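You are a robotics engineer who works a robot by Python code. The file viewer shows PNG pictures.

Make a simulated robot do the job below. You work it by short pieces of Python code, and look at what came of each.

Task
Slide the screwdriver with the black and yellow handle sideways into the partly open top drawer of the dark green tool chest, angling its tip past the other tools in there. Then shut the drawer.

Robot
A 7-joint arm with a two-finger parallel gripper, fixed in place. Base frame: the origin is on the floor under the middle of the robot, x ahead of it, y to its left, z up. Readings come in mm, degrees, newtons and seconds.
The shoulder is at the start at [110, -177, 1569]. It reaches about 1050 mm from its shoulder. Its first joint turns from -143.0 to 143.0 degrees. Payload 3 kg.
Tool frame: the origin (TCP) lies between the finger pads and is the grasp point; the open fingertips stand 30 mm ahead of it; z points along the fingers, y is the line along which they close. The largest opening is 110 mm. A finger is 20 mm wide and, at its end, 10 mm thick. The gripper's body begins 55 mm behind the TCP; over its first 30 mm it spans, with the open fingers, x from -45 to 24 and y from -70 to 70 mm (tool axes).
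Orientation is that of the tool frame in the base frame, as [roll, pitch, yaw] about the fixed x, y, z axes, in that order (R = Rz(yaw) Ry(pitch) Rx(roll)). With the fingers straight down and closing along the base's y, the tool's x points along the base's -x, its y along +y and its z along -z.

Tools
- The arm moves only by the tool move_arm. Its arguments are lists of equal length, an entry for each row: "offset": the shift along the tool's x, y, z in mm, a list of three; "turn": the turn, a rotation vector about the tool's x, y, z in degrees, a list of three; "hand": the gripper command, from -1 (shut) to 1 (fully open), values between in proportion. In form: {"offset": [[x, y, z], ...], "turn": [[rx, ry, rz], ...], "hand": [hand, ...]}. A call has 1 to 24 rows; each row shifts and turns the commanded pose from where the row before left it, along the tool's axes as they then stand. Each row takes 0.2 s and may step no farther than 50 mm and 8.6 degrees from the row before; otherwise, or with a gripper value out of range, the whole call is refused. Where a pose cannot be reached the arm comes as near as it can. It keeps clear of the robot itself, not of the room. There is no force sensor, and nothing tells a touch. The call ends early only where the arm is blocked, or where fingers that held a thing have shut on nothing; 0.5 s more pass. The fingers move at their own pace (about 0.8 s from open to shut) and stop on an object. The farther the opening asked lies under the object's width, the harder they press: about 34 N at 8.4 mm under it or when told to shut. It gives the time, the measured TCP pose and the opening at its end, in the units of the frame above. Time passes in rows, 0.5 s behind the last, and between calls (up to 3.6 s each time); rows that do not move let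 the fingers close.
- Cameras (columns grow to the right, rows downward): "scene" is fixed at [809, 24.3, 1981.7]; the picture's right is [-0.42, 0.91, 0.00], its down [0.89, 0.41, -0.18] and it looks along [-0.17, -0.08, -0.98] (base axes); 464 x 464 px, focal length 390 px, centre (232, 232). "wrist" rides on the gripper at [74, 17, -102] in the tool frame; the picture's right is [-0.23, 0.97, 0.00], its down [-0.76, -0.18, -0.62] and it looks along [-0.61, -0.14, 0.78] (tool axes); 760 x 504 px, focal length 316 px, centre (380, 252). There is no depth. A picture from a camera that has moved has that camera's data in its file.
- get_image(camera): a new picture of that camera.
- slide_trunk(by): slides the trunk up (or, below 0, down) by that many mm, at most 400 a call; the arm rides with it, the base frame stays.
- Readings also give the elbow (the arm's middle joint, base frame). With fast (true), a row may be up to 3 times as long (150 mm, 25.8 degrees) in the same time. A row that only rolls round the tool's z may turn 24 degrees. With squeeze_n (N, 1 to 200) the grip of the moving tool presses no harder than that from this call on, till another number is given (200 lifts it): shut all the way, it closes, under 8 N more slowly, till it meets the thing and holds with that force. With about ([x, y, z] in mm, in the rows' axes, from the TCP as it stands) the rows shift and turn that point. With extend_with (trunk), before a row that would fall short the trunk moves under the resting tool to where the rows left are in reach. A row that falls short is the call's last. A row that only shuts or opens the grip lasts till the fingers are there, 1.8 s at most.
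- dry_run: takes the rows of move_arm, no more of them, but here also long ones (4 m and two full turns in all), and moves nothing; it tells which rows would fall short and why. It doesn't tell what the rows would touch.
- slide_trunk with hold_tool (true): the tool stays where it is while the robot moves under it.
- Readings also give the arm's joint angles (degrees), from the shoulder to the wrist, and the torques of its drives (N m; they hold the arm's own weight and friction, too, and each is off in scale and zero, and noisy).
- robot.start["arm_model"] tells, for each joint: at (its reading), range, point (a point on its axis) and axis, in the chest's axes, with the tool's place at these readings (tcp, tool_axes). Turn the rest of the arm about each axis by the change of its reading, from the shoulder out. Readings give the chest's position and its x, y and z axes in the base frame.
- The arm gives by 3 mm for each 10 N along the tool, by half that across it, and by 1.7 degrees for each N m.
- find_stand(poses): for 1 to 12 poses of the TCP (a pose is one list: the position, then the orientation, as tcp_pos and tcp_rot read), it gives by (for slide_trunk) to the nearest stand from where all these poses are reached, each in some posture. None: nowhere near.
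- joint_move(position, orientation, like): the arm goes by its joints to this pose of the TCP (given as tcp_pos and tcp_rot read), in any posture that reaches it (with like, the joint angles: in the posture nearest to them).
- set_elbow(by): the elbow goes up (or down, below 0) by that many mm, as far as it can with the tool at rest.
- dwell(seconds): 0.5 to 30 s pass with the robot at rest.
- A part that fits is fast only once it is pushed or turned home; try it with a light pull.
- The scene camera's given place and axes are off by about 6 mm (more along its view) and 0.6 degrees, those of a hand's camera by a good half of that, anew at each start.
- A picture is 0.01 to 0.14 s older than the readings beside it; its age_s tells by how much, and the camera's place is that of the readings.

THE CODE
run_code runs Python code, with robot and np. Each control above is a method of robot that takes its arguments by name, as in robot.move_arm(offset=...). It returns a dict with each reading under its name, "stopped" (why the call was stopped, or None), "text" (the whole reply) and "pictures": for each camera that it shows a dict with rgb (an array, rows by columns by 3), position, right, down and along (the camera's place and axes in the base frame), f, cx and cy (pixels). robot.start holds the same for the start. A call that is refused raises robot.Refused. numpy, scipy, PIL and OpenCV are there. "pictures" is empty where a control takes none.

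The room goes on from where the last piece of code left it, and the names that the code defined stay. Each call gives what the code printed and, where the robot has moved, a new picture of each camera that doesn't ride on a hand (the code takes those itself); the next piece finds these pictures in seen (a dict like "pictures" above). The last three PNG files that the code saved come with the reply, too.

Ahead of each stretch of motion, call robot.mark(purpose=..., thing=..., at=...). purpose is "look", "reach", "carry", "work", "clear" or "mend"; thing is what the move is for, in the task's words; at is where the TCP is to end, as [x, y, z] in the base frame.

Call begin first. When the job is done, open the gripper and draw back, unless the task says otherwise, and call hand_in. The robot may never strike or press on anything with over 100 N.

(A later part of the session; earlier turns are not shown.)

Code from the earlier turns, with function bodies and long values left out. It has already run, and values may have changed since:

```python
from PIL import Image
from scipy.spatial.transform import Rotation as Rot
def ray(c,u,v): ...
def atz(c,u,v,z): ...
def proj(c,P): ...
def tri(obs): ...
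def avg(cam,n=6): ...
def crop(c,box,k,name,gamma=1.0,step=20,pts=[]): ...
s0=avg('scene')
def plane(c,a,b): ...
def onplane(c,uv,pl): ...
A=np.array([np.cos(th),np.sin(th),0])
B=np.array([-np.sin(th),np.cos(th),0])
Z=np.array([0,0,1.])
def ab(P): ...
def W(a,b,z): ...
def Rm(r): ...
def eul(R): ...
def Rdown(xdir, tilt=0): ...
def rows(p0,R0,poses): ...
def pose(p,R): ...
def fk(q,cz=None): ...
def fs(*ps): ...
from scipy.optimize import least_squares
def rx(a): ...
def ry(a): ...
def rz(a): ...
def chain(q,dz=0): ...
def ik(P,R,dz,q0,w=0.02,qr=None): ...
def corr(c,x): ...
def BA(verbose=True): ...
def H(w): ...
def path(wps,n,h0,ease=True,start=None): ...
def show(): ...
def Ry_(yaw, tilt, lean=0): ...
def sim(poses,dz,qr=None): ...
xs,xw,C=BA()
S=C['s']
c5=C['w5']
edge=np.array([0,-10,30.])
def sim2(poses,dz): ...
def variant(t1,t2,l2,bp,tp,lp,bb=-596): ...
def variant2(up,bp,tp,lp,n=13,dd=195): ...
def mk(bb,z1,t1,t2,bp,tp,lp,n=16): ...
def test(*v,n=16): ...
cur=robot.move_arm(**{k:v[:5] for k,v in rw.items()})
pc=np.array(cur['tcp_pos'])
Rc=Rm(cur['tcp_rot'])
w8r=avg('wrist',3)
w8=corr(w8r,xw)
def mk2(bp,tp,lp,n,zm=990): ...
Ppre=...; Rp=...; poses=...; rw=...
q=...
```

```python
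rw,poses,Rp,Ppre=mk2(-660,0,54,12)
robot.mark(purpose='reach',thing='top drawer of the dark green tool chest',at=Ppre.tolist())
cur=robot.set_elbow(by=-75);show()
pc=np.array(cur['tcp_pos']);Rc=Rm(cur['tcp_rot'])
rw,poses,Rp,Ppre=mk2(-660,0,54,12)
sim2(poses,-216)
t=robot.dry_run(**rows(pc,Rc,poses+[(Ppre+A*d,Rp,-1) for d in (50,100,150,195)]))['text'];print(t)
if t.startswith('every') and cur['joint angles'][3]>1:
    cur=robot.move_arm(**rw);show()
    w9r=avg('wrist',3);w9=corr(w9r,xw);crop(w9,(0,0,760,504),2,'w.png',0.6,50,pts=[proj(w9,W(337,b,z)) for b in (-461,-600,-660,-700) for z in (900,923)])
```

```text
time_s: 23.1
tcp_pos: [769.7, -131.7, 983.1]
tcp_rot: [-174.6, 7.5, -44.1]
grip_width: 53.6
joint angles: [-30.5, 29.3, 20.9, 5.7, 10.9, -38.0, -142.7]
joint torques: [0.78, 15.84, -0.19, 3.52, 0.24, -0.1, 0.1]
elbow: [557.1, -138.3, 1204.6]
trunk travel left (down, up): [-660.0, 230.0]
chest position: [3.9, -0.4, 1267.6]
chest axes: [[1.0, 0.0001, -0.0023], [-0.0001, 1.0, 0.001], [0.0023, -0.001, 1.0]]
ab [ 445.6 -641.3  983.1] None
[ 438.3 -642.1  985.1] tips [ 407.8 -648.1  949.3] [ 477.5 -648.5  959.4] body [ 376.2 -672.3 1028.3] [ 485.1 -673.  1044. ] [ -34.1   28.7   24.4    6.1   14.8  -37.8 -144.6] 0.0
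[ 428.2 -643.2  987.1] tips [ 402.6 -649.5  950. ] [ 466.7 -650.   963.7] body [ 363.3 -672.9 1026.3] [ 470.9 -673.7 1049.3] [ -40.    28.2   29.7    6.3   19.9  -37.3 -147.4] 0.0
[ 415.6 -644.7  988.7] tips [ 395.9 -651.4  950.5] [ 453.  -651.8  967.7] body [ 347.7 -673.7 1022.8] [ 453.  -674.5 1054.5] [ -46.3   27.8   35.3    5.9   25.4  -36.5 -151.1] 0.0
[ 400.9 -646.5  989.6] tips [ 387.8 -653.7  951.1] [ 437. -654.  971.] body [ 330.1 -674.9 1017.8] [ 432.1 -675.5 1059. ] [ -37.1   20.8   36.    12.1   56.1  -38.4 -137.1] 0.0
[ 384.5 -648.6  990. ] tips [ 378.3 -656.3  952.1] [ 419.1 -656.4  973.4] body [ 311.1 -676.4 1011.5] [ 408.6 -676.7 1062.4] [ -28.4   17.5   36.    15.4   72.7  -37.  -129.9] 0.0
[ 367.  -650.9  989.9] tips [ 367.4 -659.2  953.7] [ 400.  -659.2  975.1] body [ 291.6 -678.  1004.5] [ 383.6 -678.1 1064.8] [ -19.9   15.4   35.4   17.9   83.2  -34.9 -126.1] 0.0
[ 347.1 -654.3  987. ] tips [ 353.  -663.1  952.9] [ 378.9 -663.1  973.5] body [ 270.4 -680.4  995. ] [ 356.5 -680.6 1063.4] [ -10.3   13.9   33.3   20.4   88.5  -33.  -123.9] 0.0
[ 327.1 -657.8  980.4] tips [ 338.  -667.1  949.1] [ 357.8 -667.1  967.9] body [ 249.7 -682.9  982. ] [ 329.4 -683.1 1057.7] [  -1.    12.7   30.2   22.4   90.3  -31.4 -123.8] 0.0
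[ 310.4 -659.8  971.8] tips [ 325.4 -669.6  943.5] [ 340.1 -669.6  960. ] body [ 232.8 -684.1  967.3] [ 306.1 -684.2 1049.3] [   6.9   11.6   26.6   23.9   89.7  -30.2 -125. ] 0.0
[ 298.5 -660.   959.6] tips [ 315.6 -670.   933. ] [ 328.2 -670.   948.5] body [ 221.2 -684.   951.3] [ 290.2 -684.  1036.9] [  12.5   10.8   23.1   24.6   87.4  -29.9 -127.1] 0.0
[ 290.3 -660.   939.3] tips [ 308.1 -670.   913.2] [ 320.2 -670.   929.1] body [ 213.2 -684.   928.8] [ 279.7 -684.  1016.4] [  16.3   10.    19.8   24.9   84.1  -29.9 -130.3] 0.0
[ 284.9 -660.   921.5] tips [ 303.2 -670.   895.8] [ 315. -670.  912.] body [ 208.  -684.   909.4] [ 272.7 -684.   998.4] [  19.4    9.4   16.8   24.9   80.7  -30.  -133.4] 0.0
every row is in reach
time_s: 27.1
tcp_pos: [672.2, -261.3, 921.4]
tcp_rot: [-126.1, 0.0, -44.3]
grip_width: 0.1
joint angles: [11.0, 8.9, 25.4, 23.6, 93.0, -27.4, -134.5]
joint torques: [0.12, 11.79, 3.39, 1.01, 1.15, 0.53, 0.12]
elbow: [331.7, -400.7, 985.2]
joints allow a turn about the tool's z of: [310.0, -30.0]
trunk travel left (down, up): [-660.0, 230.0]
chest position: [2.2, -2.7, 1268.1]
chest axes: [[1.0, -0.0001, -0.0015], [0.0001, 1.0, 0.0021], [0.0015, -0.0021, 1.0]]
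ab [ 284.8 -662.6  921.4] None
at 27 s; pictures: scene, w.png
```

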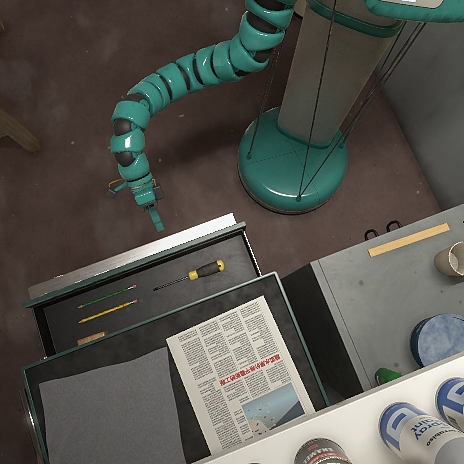

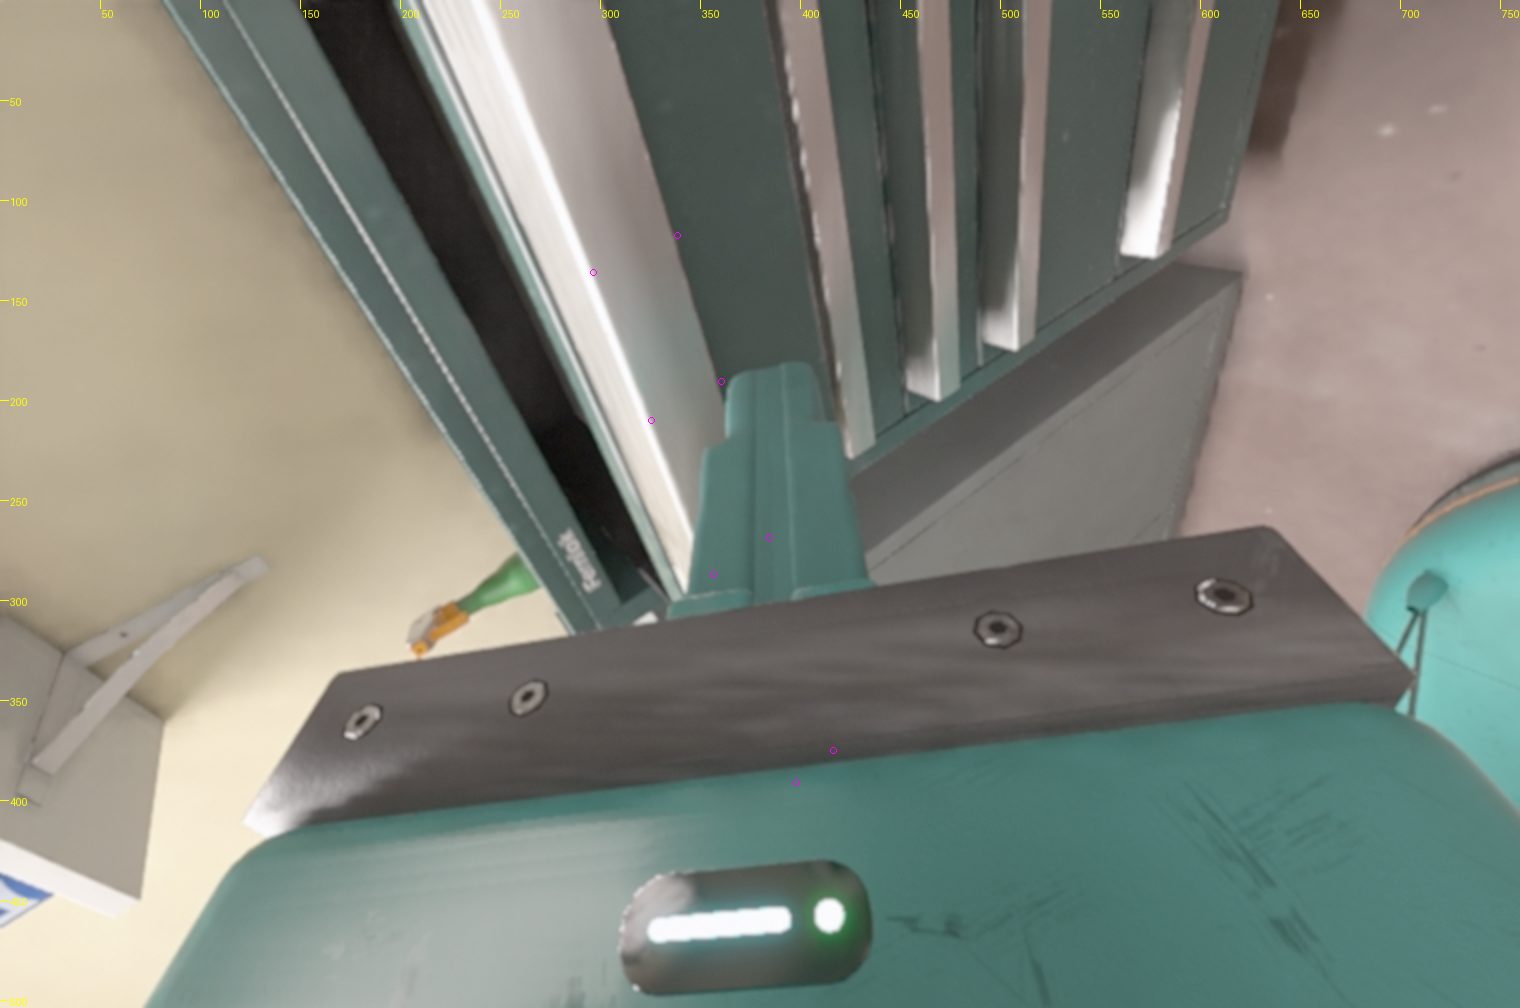

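```python
for a_,b_ in [((579,128.5),(623,28)),((509,175),(695,37)),((470.5,200),(747,43))]:
    P,r=tri([(w9,*a_),(C['w0'],*b_)]);print(ab(P),r,'at b=-461:',ab(onplane(w9,a_,(W(0,-461.5,0),B))),ab(onplane(C['w0'],b_,(W(0,-461.5,0),B))))
print(ab(onplane(w9,(425,229),(W(0,-461.5,0),B))),ab(onplane(w9,(438,222),(W(0,-461.5,0),B))))
s9=avg('scene');crop(s9,(10,190,290,380),5,'a.png',0.7,20)
print('pull line',ab(atz(S,28,288.3,926)),ab(atz(S,232.4,212.4,926)),'front',ab(atz(S,22,303.5,930)),ab(atz(S,244.3,220.6,930)))
```

```text
[ 491.4 -468.5  355.6] [array([ 2.5, -0.8]), array([2. , 0.5])] at b=-461: [ 501.1 -461.5  344.6] [ 505.3 -461.5  323.1]
[ 485.  -472.7  565.1] [array([ 2.5, -0.1]), array([2. , 1.3])] at b=-461: [ 500.5 -461.5  550.5] [ 505.3 -461.5  531.3]
[ 489.5 -469.9  651.9] [array([1.8, 0.1]), array([1.4, 1.3])] at b=-461: [ 501.3 -461.5  643.2] [ 504.  -461.5  631.2]
[ 503.2 -461.5  739.1] [ 500.2 -461.5  715.3]
pull line [  334.9 -1046.5   926. ] [ 338.4 -461.5  926. ] front [  368.6 -1070.2   930. ] [ 372.8 -439.7  930. ]
at 27 s; pictures: a.png
```

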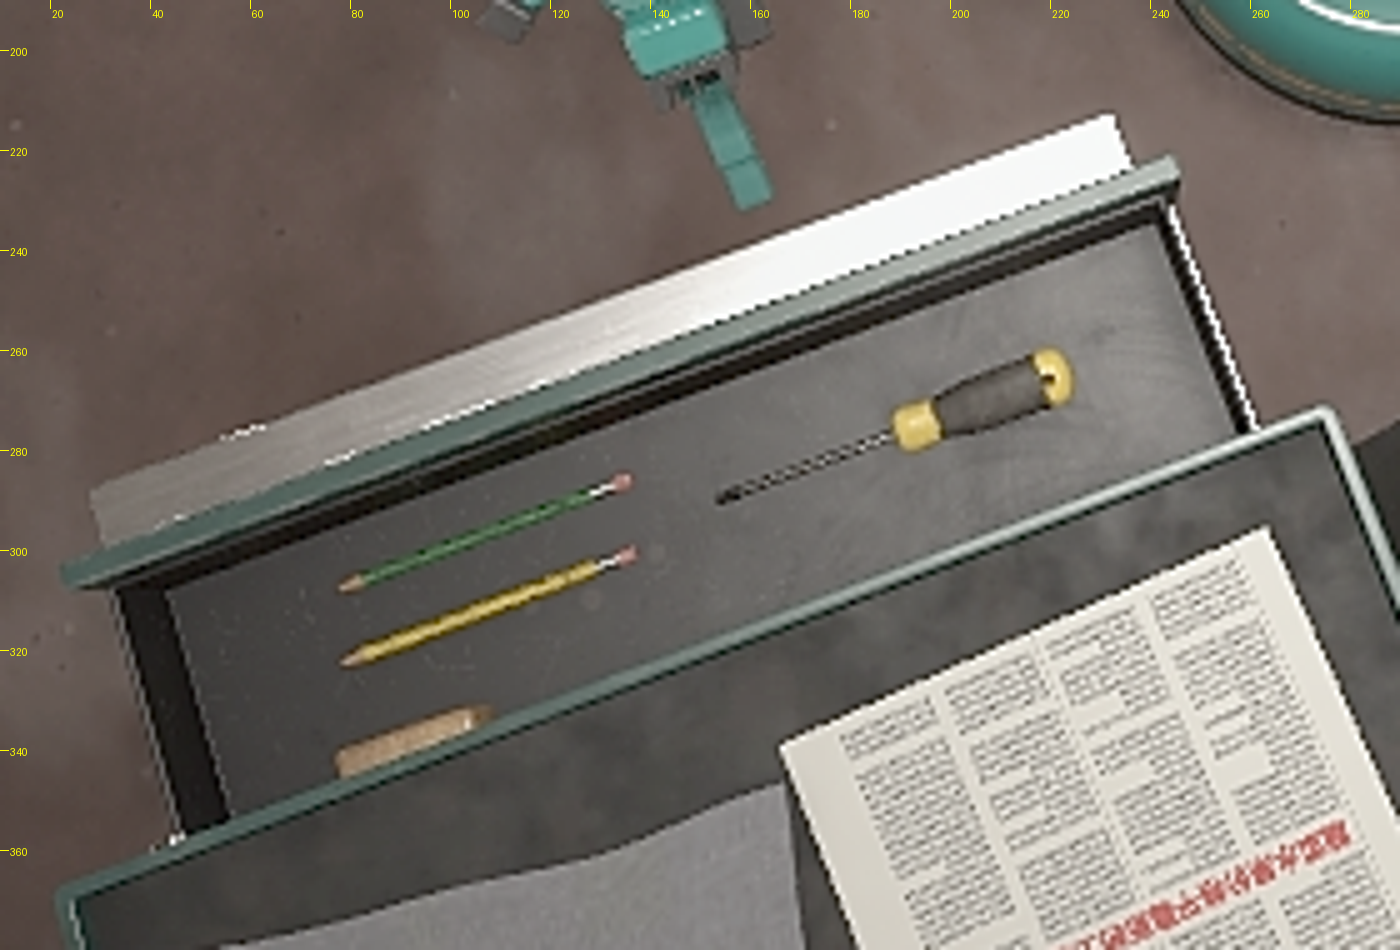

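```python
pc=np.array(cur['tcp_pos']);Rc=Rm(cur['tcp_rot'])
ds=np.cumsum([12,9,7,11,15,18,19,19,18,16,13,10,8,5,3,2]);print(ds)
seq=[(pc+A*d,Rc,-1) for d in ds]
rw=rows(pc,Rc,seq);t=robot.dry_run(**rw)['text'];print(t)
if t.startswith('every'):
    robot.mark(purpose='work',thing='top drawer of the dark green tool chest',at=seq[-1][0].tolist())
    cur=robot.move_arm(**rw);show();print('aim',ab(seq[-1][0]))
    wAr=avg('wrist',3);wA=corr(wAr,xw);crop(wA,(0,0,760,504),2,'w.png',0.6,50,pts=[proj(wA,W(497,b,z)) for b in (-461,-600,-660,-700) for z in (900,923)])
    sA=avg('scene');crop(sA,(10,220,290,410),5,'a.png',0.7,20)
```

```text
[ 12  21  28  39  54  72  91 110 128 144 157 167 175 180 183 185]
every row is in reach
time_s: 30.5
tcp_pos: [797.5, -130.8, 921.7]
tcp_rot: [-126.5, 0.1, -44.4]
grip_width: 0.1
joint angles: [-11.7, 13.7, 20.7, 17.4, 71.7, -25.6, -134.4]
joint torques: [-4.22, 25.25, -1.66, 7.55, 1.96, 5.29, 0.06]
elbow: [454.5, -277.7, 998.1]
joints allow a turn about the tool's z of: [320.0, -30.0]
trunk travel left (down, up): [-660.0, 230.0]
chest position: [0.9, -2.6, 1268.3]
chest axes: [[1.0, -0.0006, -0.0007], [0.0006, 1.0, 0.0022], [0.0007, -0.0022, 1.0]]
ab [ 465.7 -660.5  921.7] None
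aim [ 469.8 -662.6  921.4]
at 31 s; pictures: scene, w.png, a.png
```

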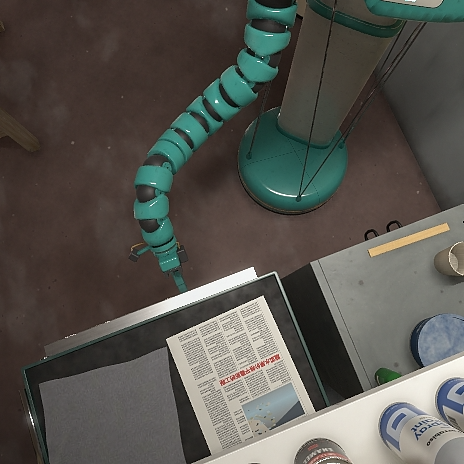

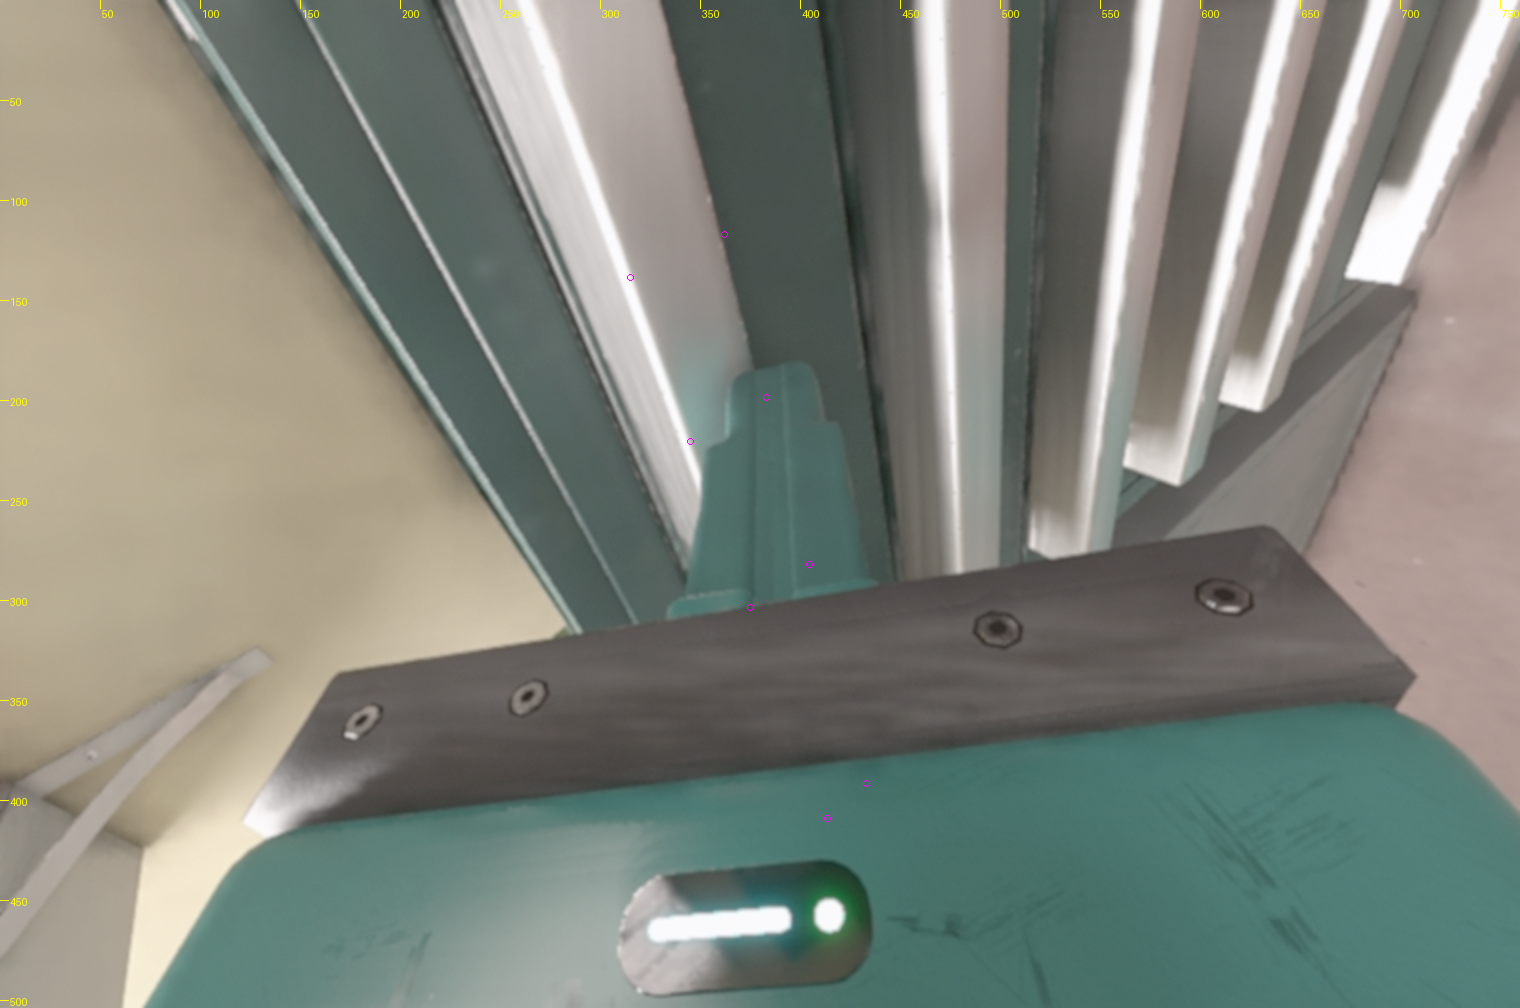

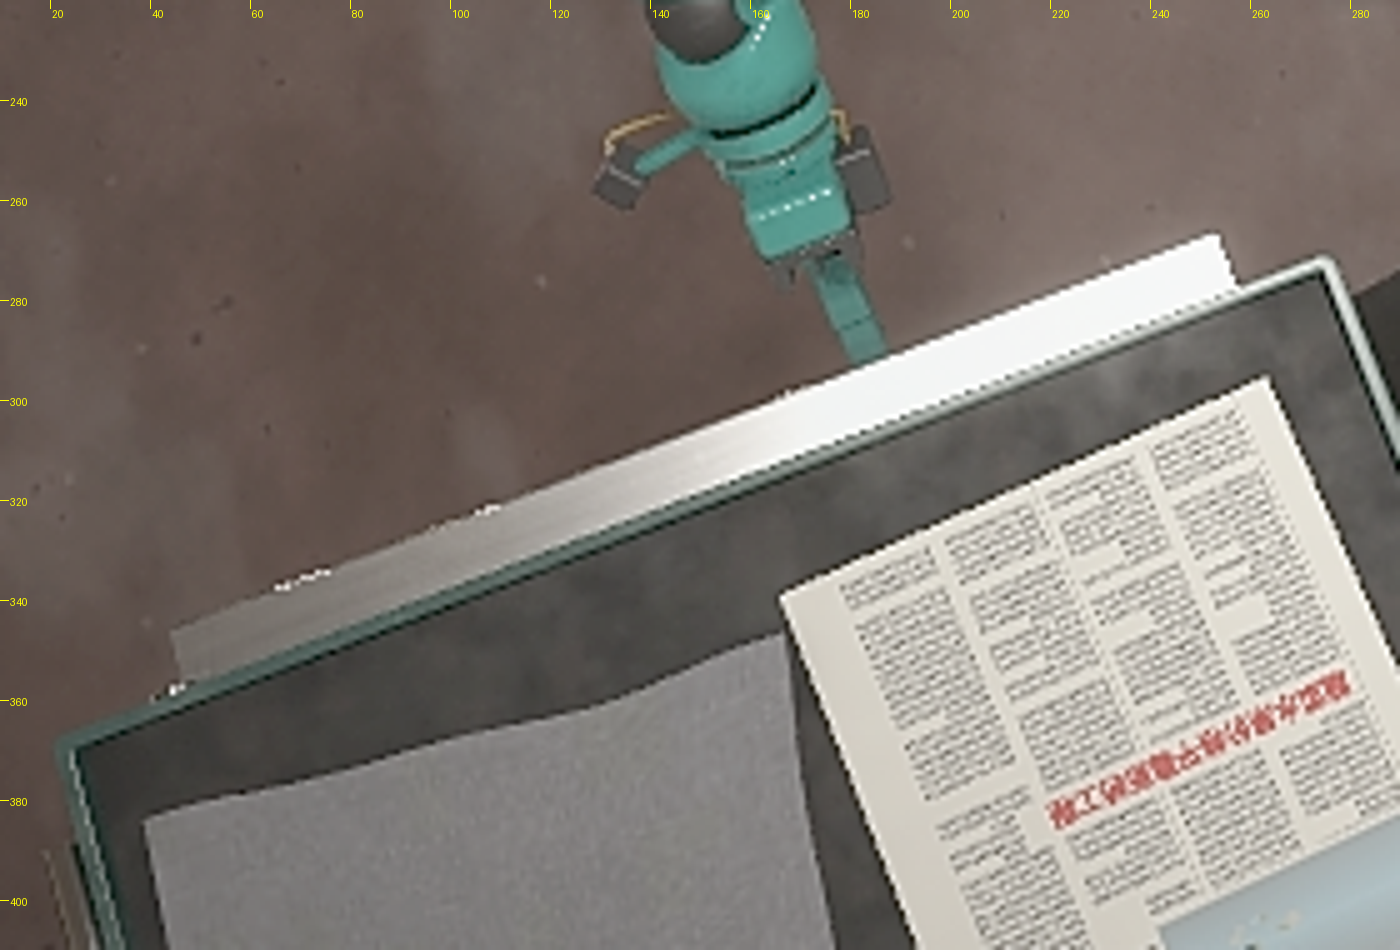

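```python
crop(wA,(190,0,370,200),6,'a.png',0.6,10)
print('pull now',ab(atz(S,44,346.3,926)),ab(atz(S,253.5,266.5,926)))
# frame's lower edge from two wrist views
pl=plane(c5,(165,0),(325,212))
print('frame edge',ab(onplane(w9,(153,0),pl)),ab(onplane(w9,(300,280),pl)),ab(onplane(wA,(216,0),pl)),ab(onplane(wA,(341,285),pl)))
pl=plane(c5,(160,52),(318,229))
print('seam',ab(onplane(w9,(112,0),pl)),ab(onplane(w9,(302,314),pl)),ab(onplane(wA,(148,0),pl)),ab(onplane(wA,(319,312),pl)))
g=wA['rgb'].astype(int)
for v in (20,100):print(v,[(u,g[v,u].tolist()) for u in range(int(212+v*.438),int(236+v*.438))])
```

```text
pull now [  494.7 -1047.8   926. ] [ 499.1 -462.8  926. ]
frame edge [ 531.9 -775.8  926.4] [ 531.2 -482.3  930.4] [ 530.3 -749.8  928.7] [ 531.6 -596.4  928.6]
seam [ 527.9 -780.2  951.6] [ 532.6 -429.   950. ] [ 529.3 -753.9  950.4] [ 531.4 -587.4  949.8]
20 [(220, [40, 46, 42]), (221, [39, 43, 40]), (222, [42, 45, 42]), (223, [44, 46, 44]), (224, [35, 37, 35]), (225, [24, 26, 25]), (226, [24, 26, 24]), (227, [43, 44, 42]), (228, [80, 79, 77]), (229, [112, 110, 109]), (230, [120, 118, 117]), (231, [109, 108, 107]), (232, [97, 97, 96]), (233, [87, 87, 86]), (234, [83, 84, 82]), (235, [117, 116, 114]), (236, [168, 165, 163]), (237, [196, 192, 190]), (238, [198, 193, 191]), (239, [195, 189, 188]), (240, [195, 189, 188]), (241, [198, 192, 191]), (242, [197, 192, 190]), (243, [196, 192, 189])]
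100 [(255, [41, 49, 45]), (256, [38, 45, 42]), (257, [39, 44, 42]), (258, [40, 44, 42]), (259, [31, 34, 32]), (260, [23, 25, 23]), (261, [38, 39, 37]), (262, [88, 87, 85]), (263, [134, 133, 130]), (264, [143, 143, 141]), (265, [113, 115, 113]), (266, [76, 82, 79]), (267, [61, 67, 64]), (268, [73, 76, 74]), (269, [116, 116, 114]), (270, [155, 153, 151]), (271, [166, 163, 160]), (272, [165, 162, 159]), (273, [168, 165, 162]), (274, [174, 170, 168]), (275, [178, 173, 172]), (276, [180, 175, 173]), (277, [179, 174, 172]), (278, [177, 173, 171])]
at 31 s; pictures: a.png
```

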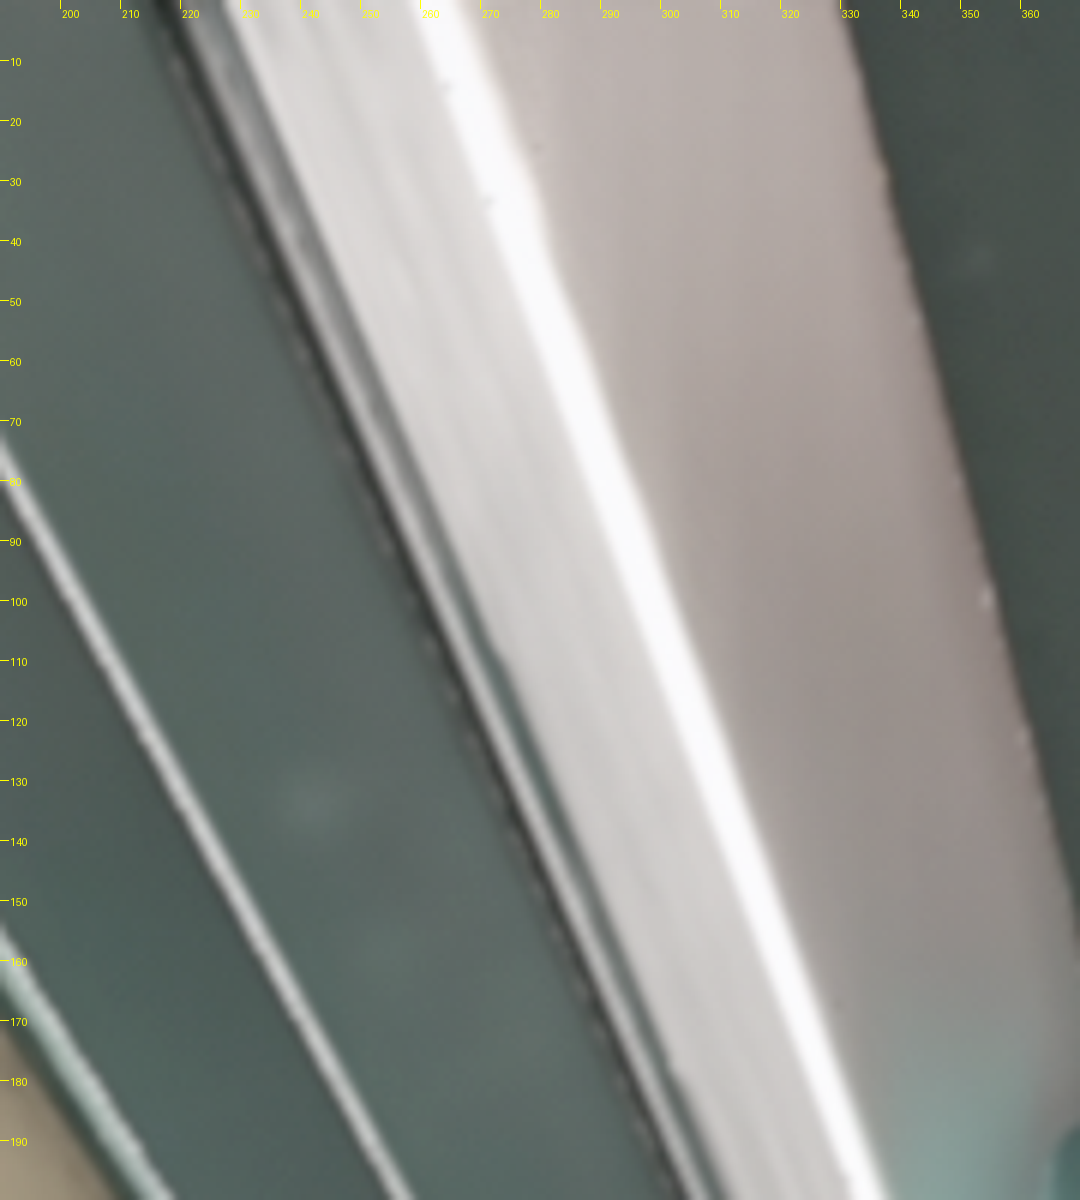

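```python
pc=np.array(cur['tcp_pos']);Rc=Rm(cur['tcp_rot'])
seq=[(pc-A*d+Z*d*0.15*(d>15),Rc,h) for d,h in [(12,-1),(35,-0.8),(63,-0.2),(90,0.5),(112,1),(125,1)]]
rw=rows(pc,Rc,seq);t=robot.dry_run(**rw)['text'];print(t)
if t.startswith('every'):
    robot.mark(purpose='clear',thing='top drawer of the dark green tool chest',at=seq[-1][0].tolist())
    cur=robot.move_arm(**rw);show()
    wB=corr(avg('wrist',3),xw);crop(wB,(0,0,760,504),2,'w.png',0.6,50)
    sB=avg('scene');crop(sB,(10,220,290,410),5,'a.png',0.7,20)
    d=np.abs(sB['rgb'].astype(int)-s0['rgb']).clip(0,85)*3;d2=np.abs(sB['rgb'].astype(int)-sA['rgb']).clip(0,85)*3
    Image.fromarray(np.hstack([d,d2]).astype(np.uint8)).resize((1392,696)).save('d.png')
```

```text
every row is in reach
time_s: 32.5
tcp_pos: [715.2, -217.5, 938.5]
tcp_rot: [-125.8, -0.1, -44.1]
grip_width: 109.6
joint angles: [2.6, 10.4, 25.1, 22.5, 87.9, -27.0, -130.9]
joint torques: [0.36, 12.86, 3.38, 0.94, 1.17, 0.63, 0.05]
elbow: [378.6, -367.5, 993.5]
joints allow a turn about the tool's z of: [300.0, -40.0]
trunk travel left (down, up): [-660.0, 230.0]
chest position: [2.1, -1.3, 1267.6]
chest axes: [[1.0, 0.0, -0.0016], [0.0, 1.0, 0.002], [0.0016, -0.002, 1.0]]
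ab [ 346.2 -662.6  938.5] None
at 32 s; pictures: scene, w.png, a.png, d.png
```

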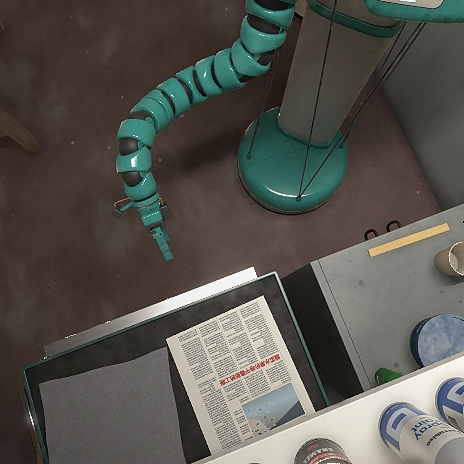

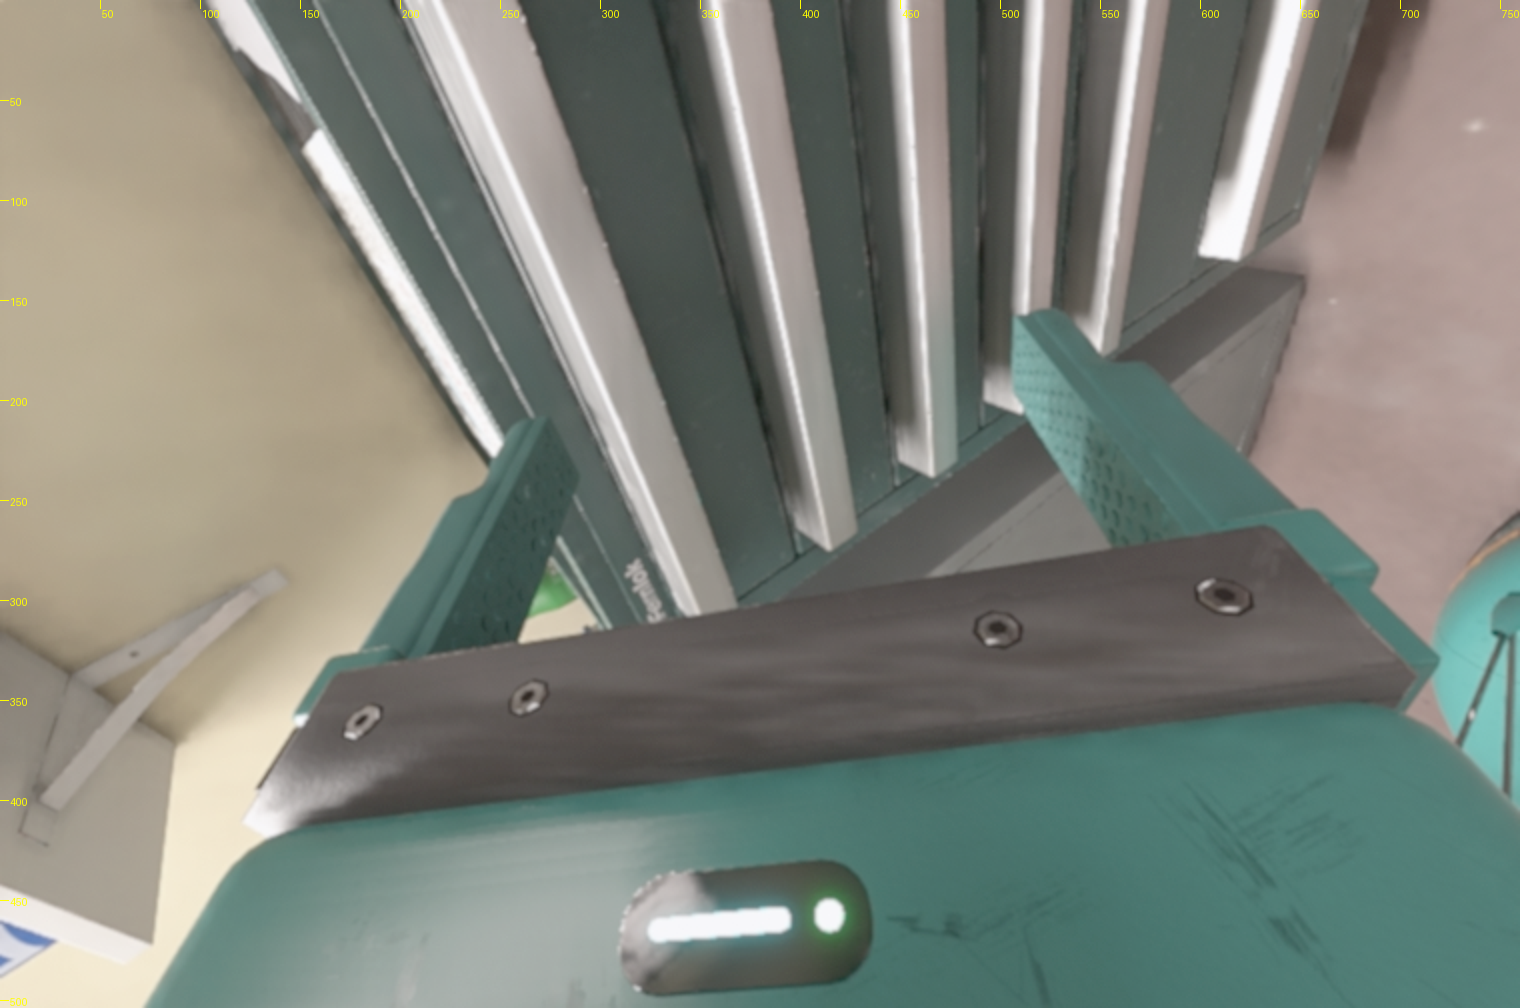

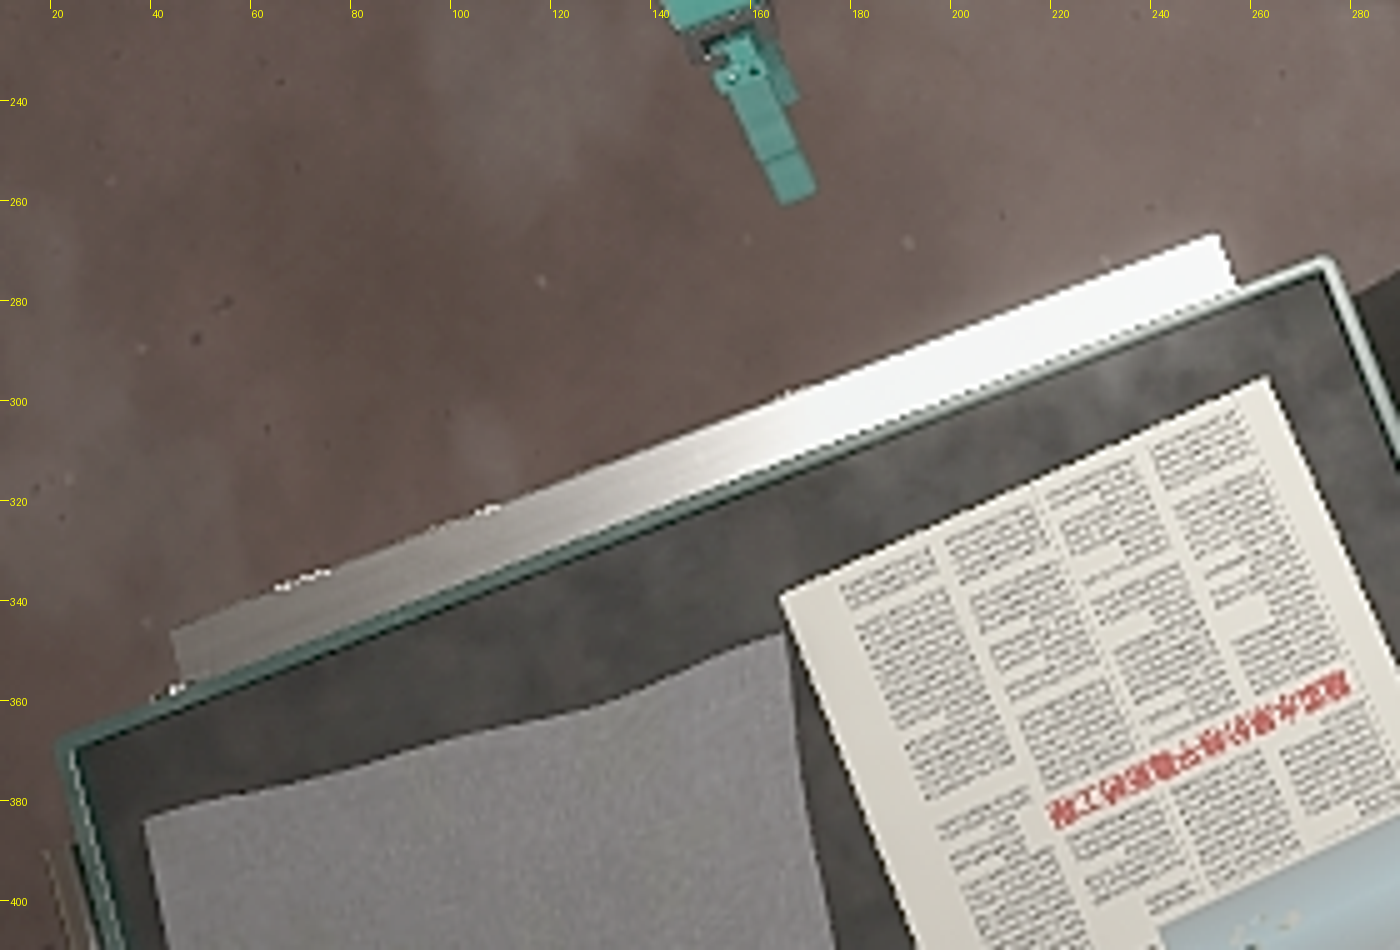

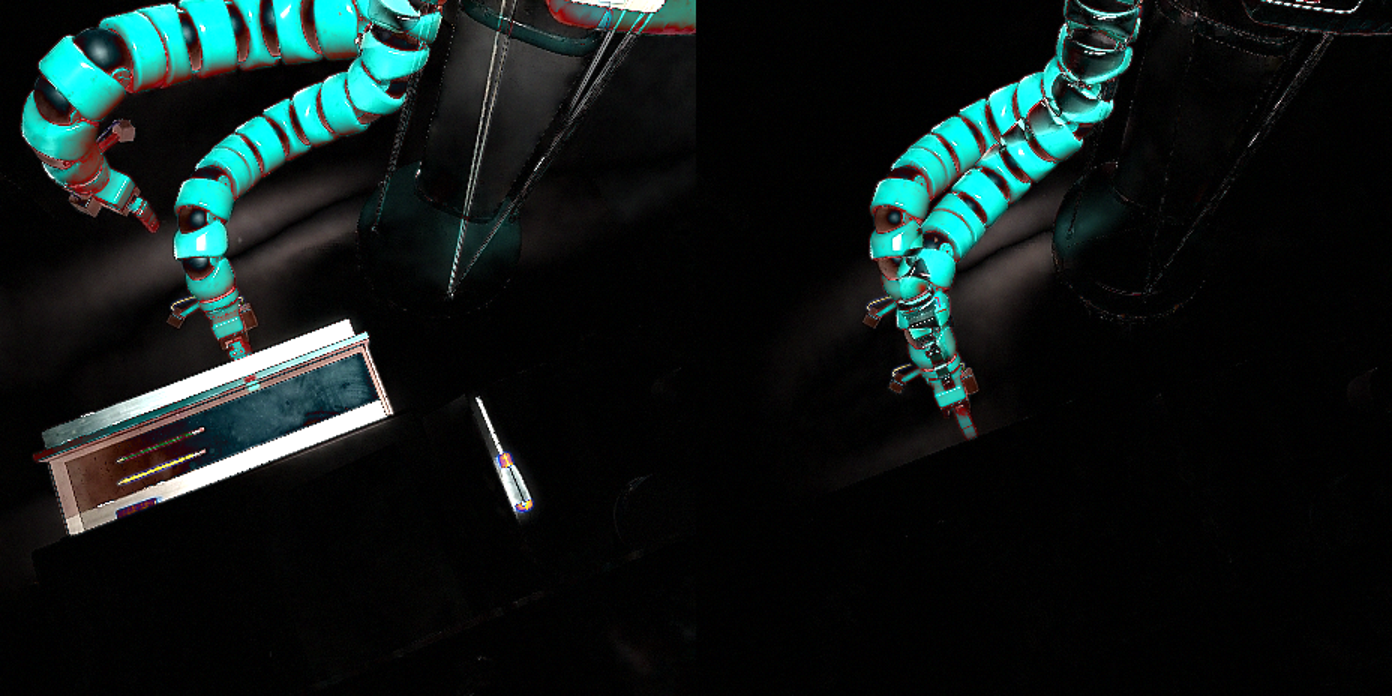

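Request:
hand_in()

```text
Handed in.
```

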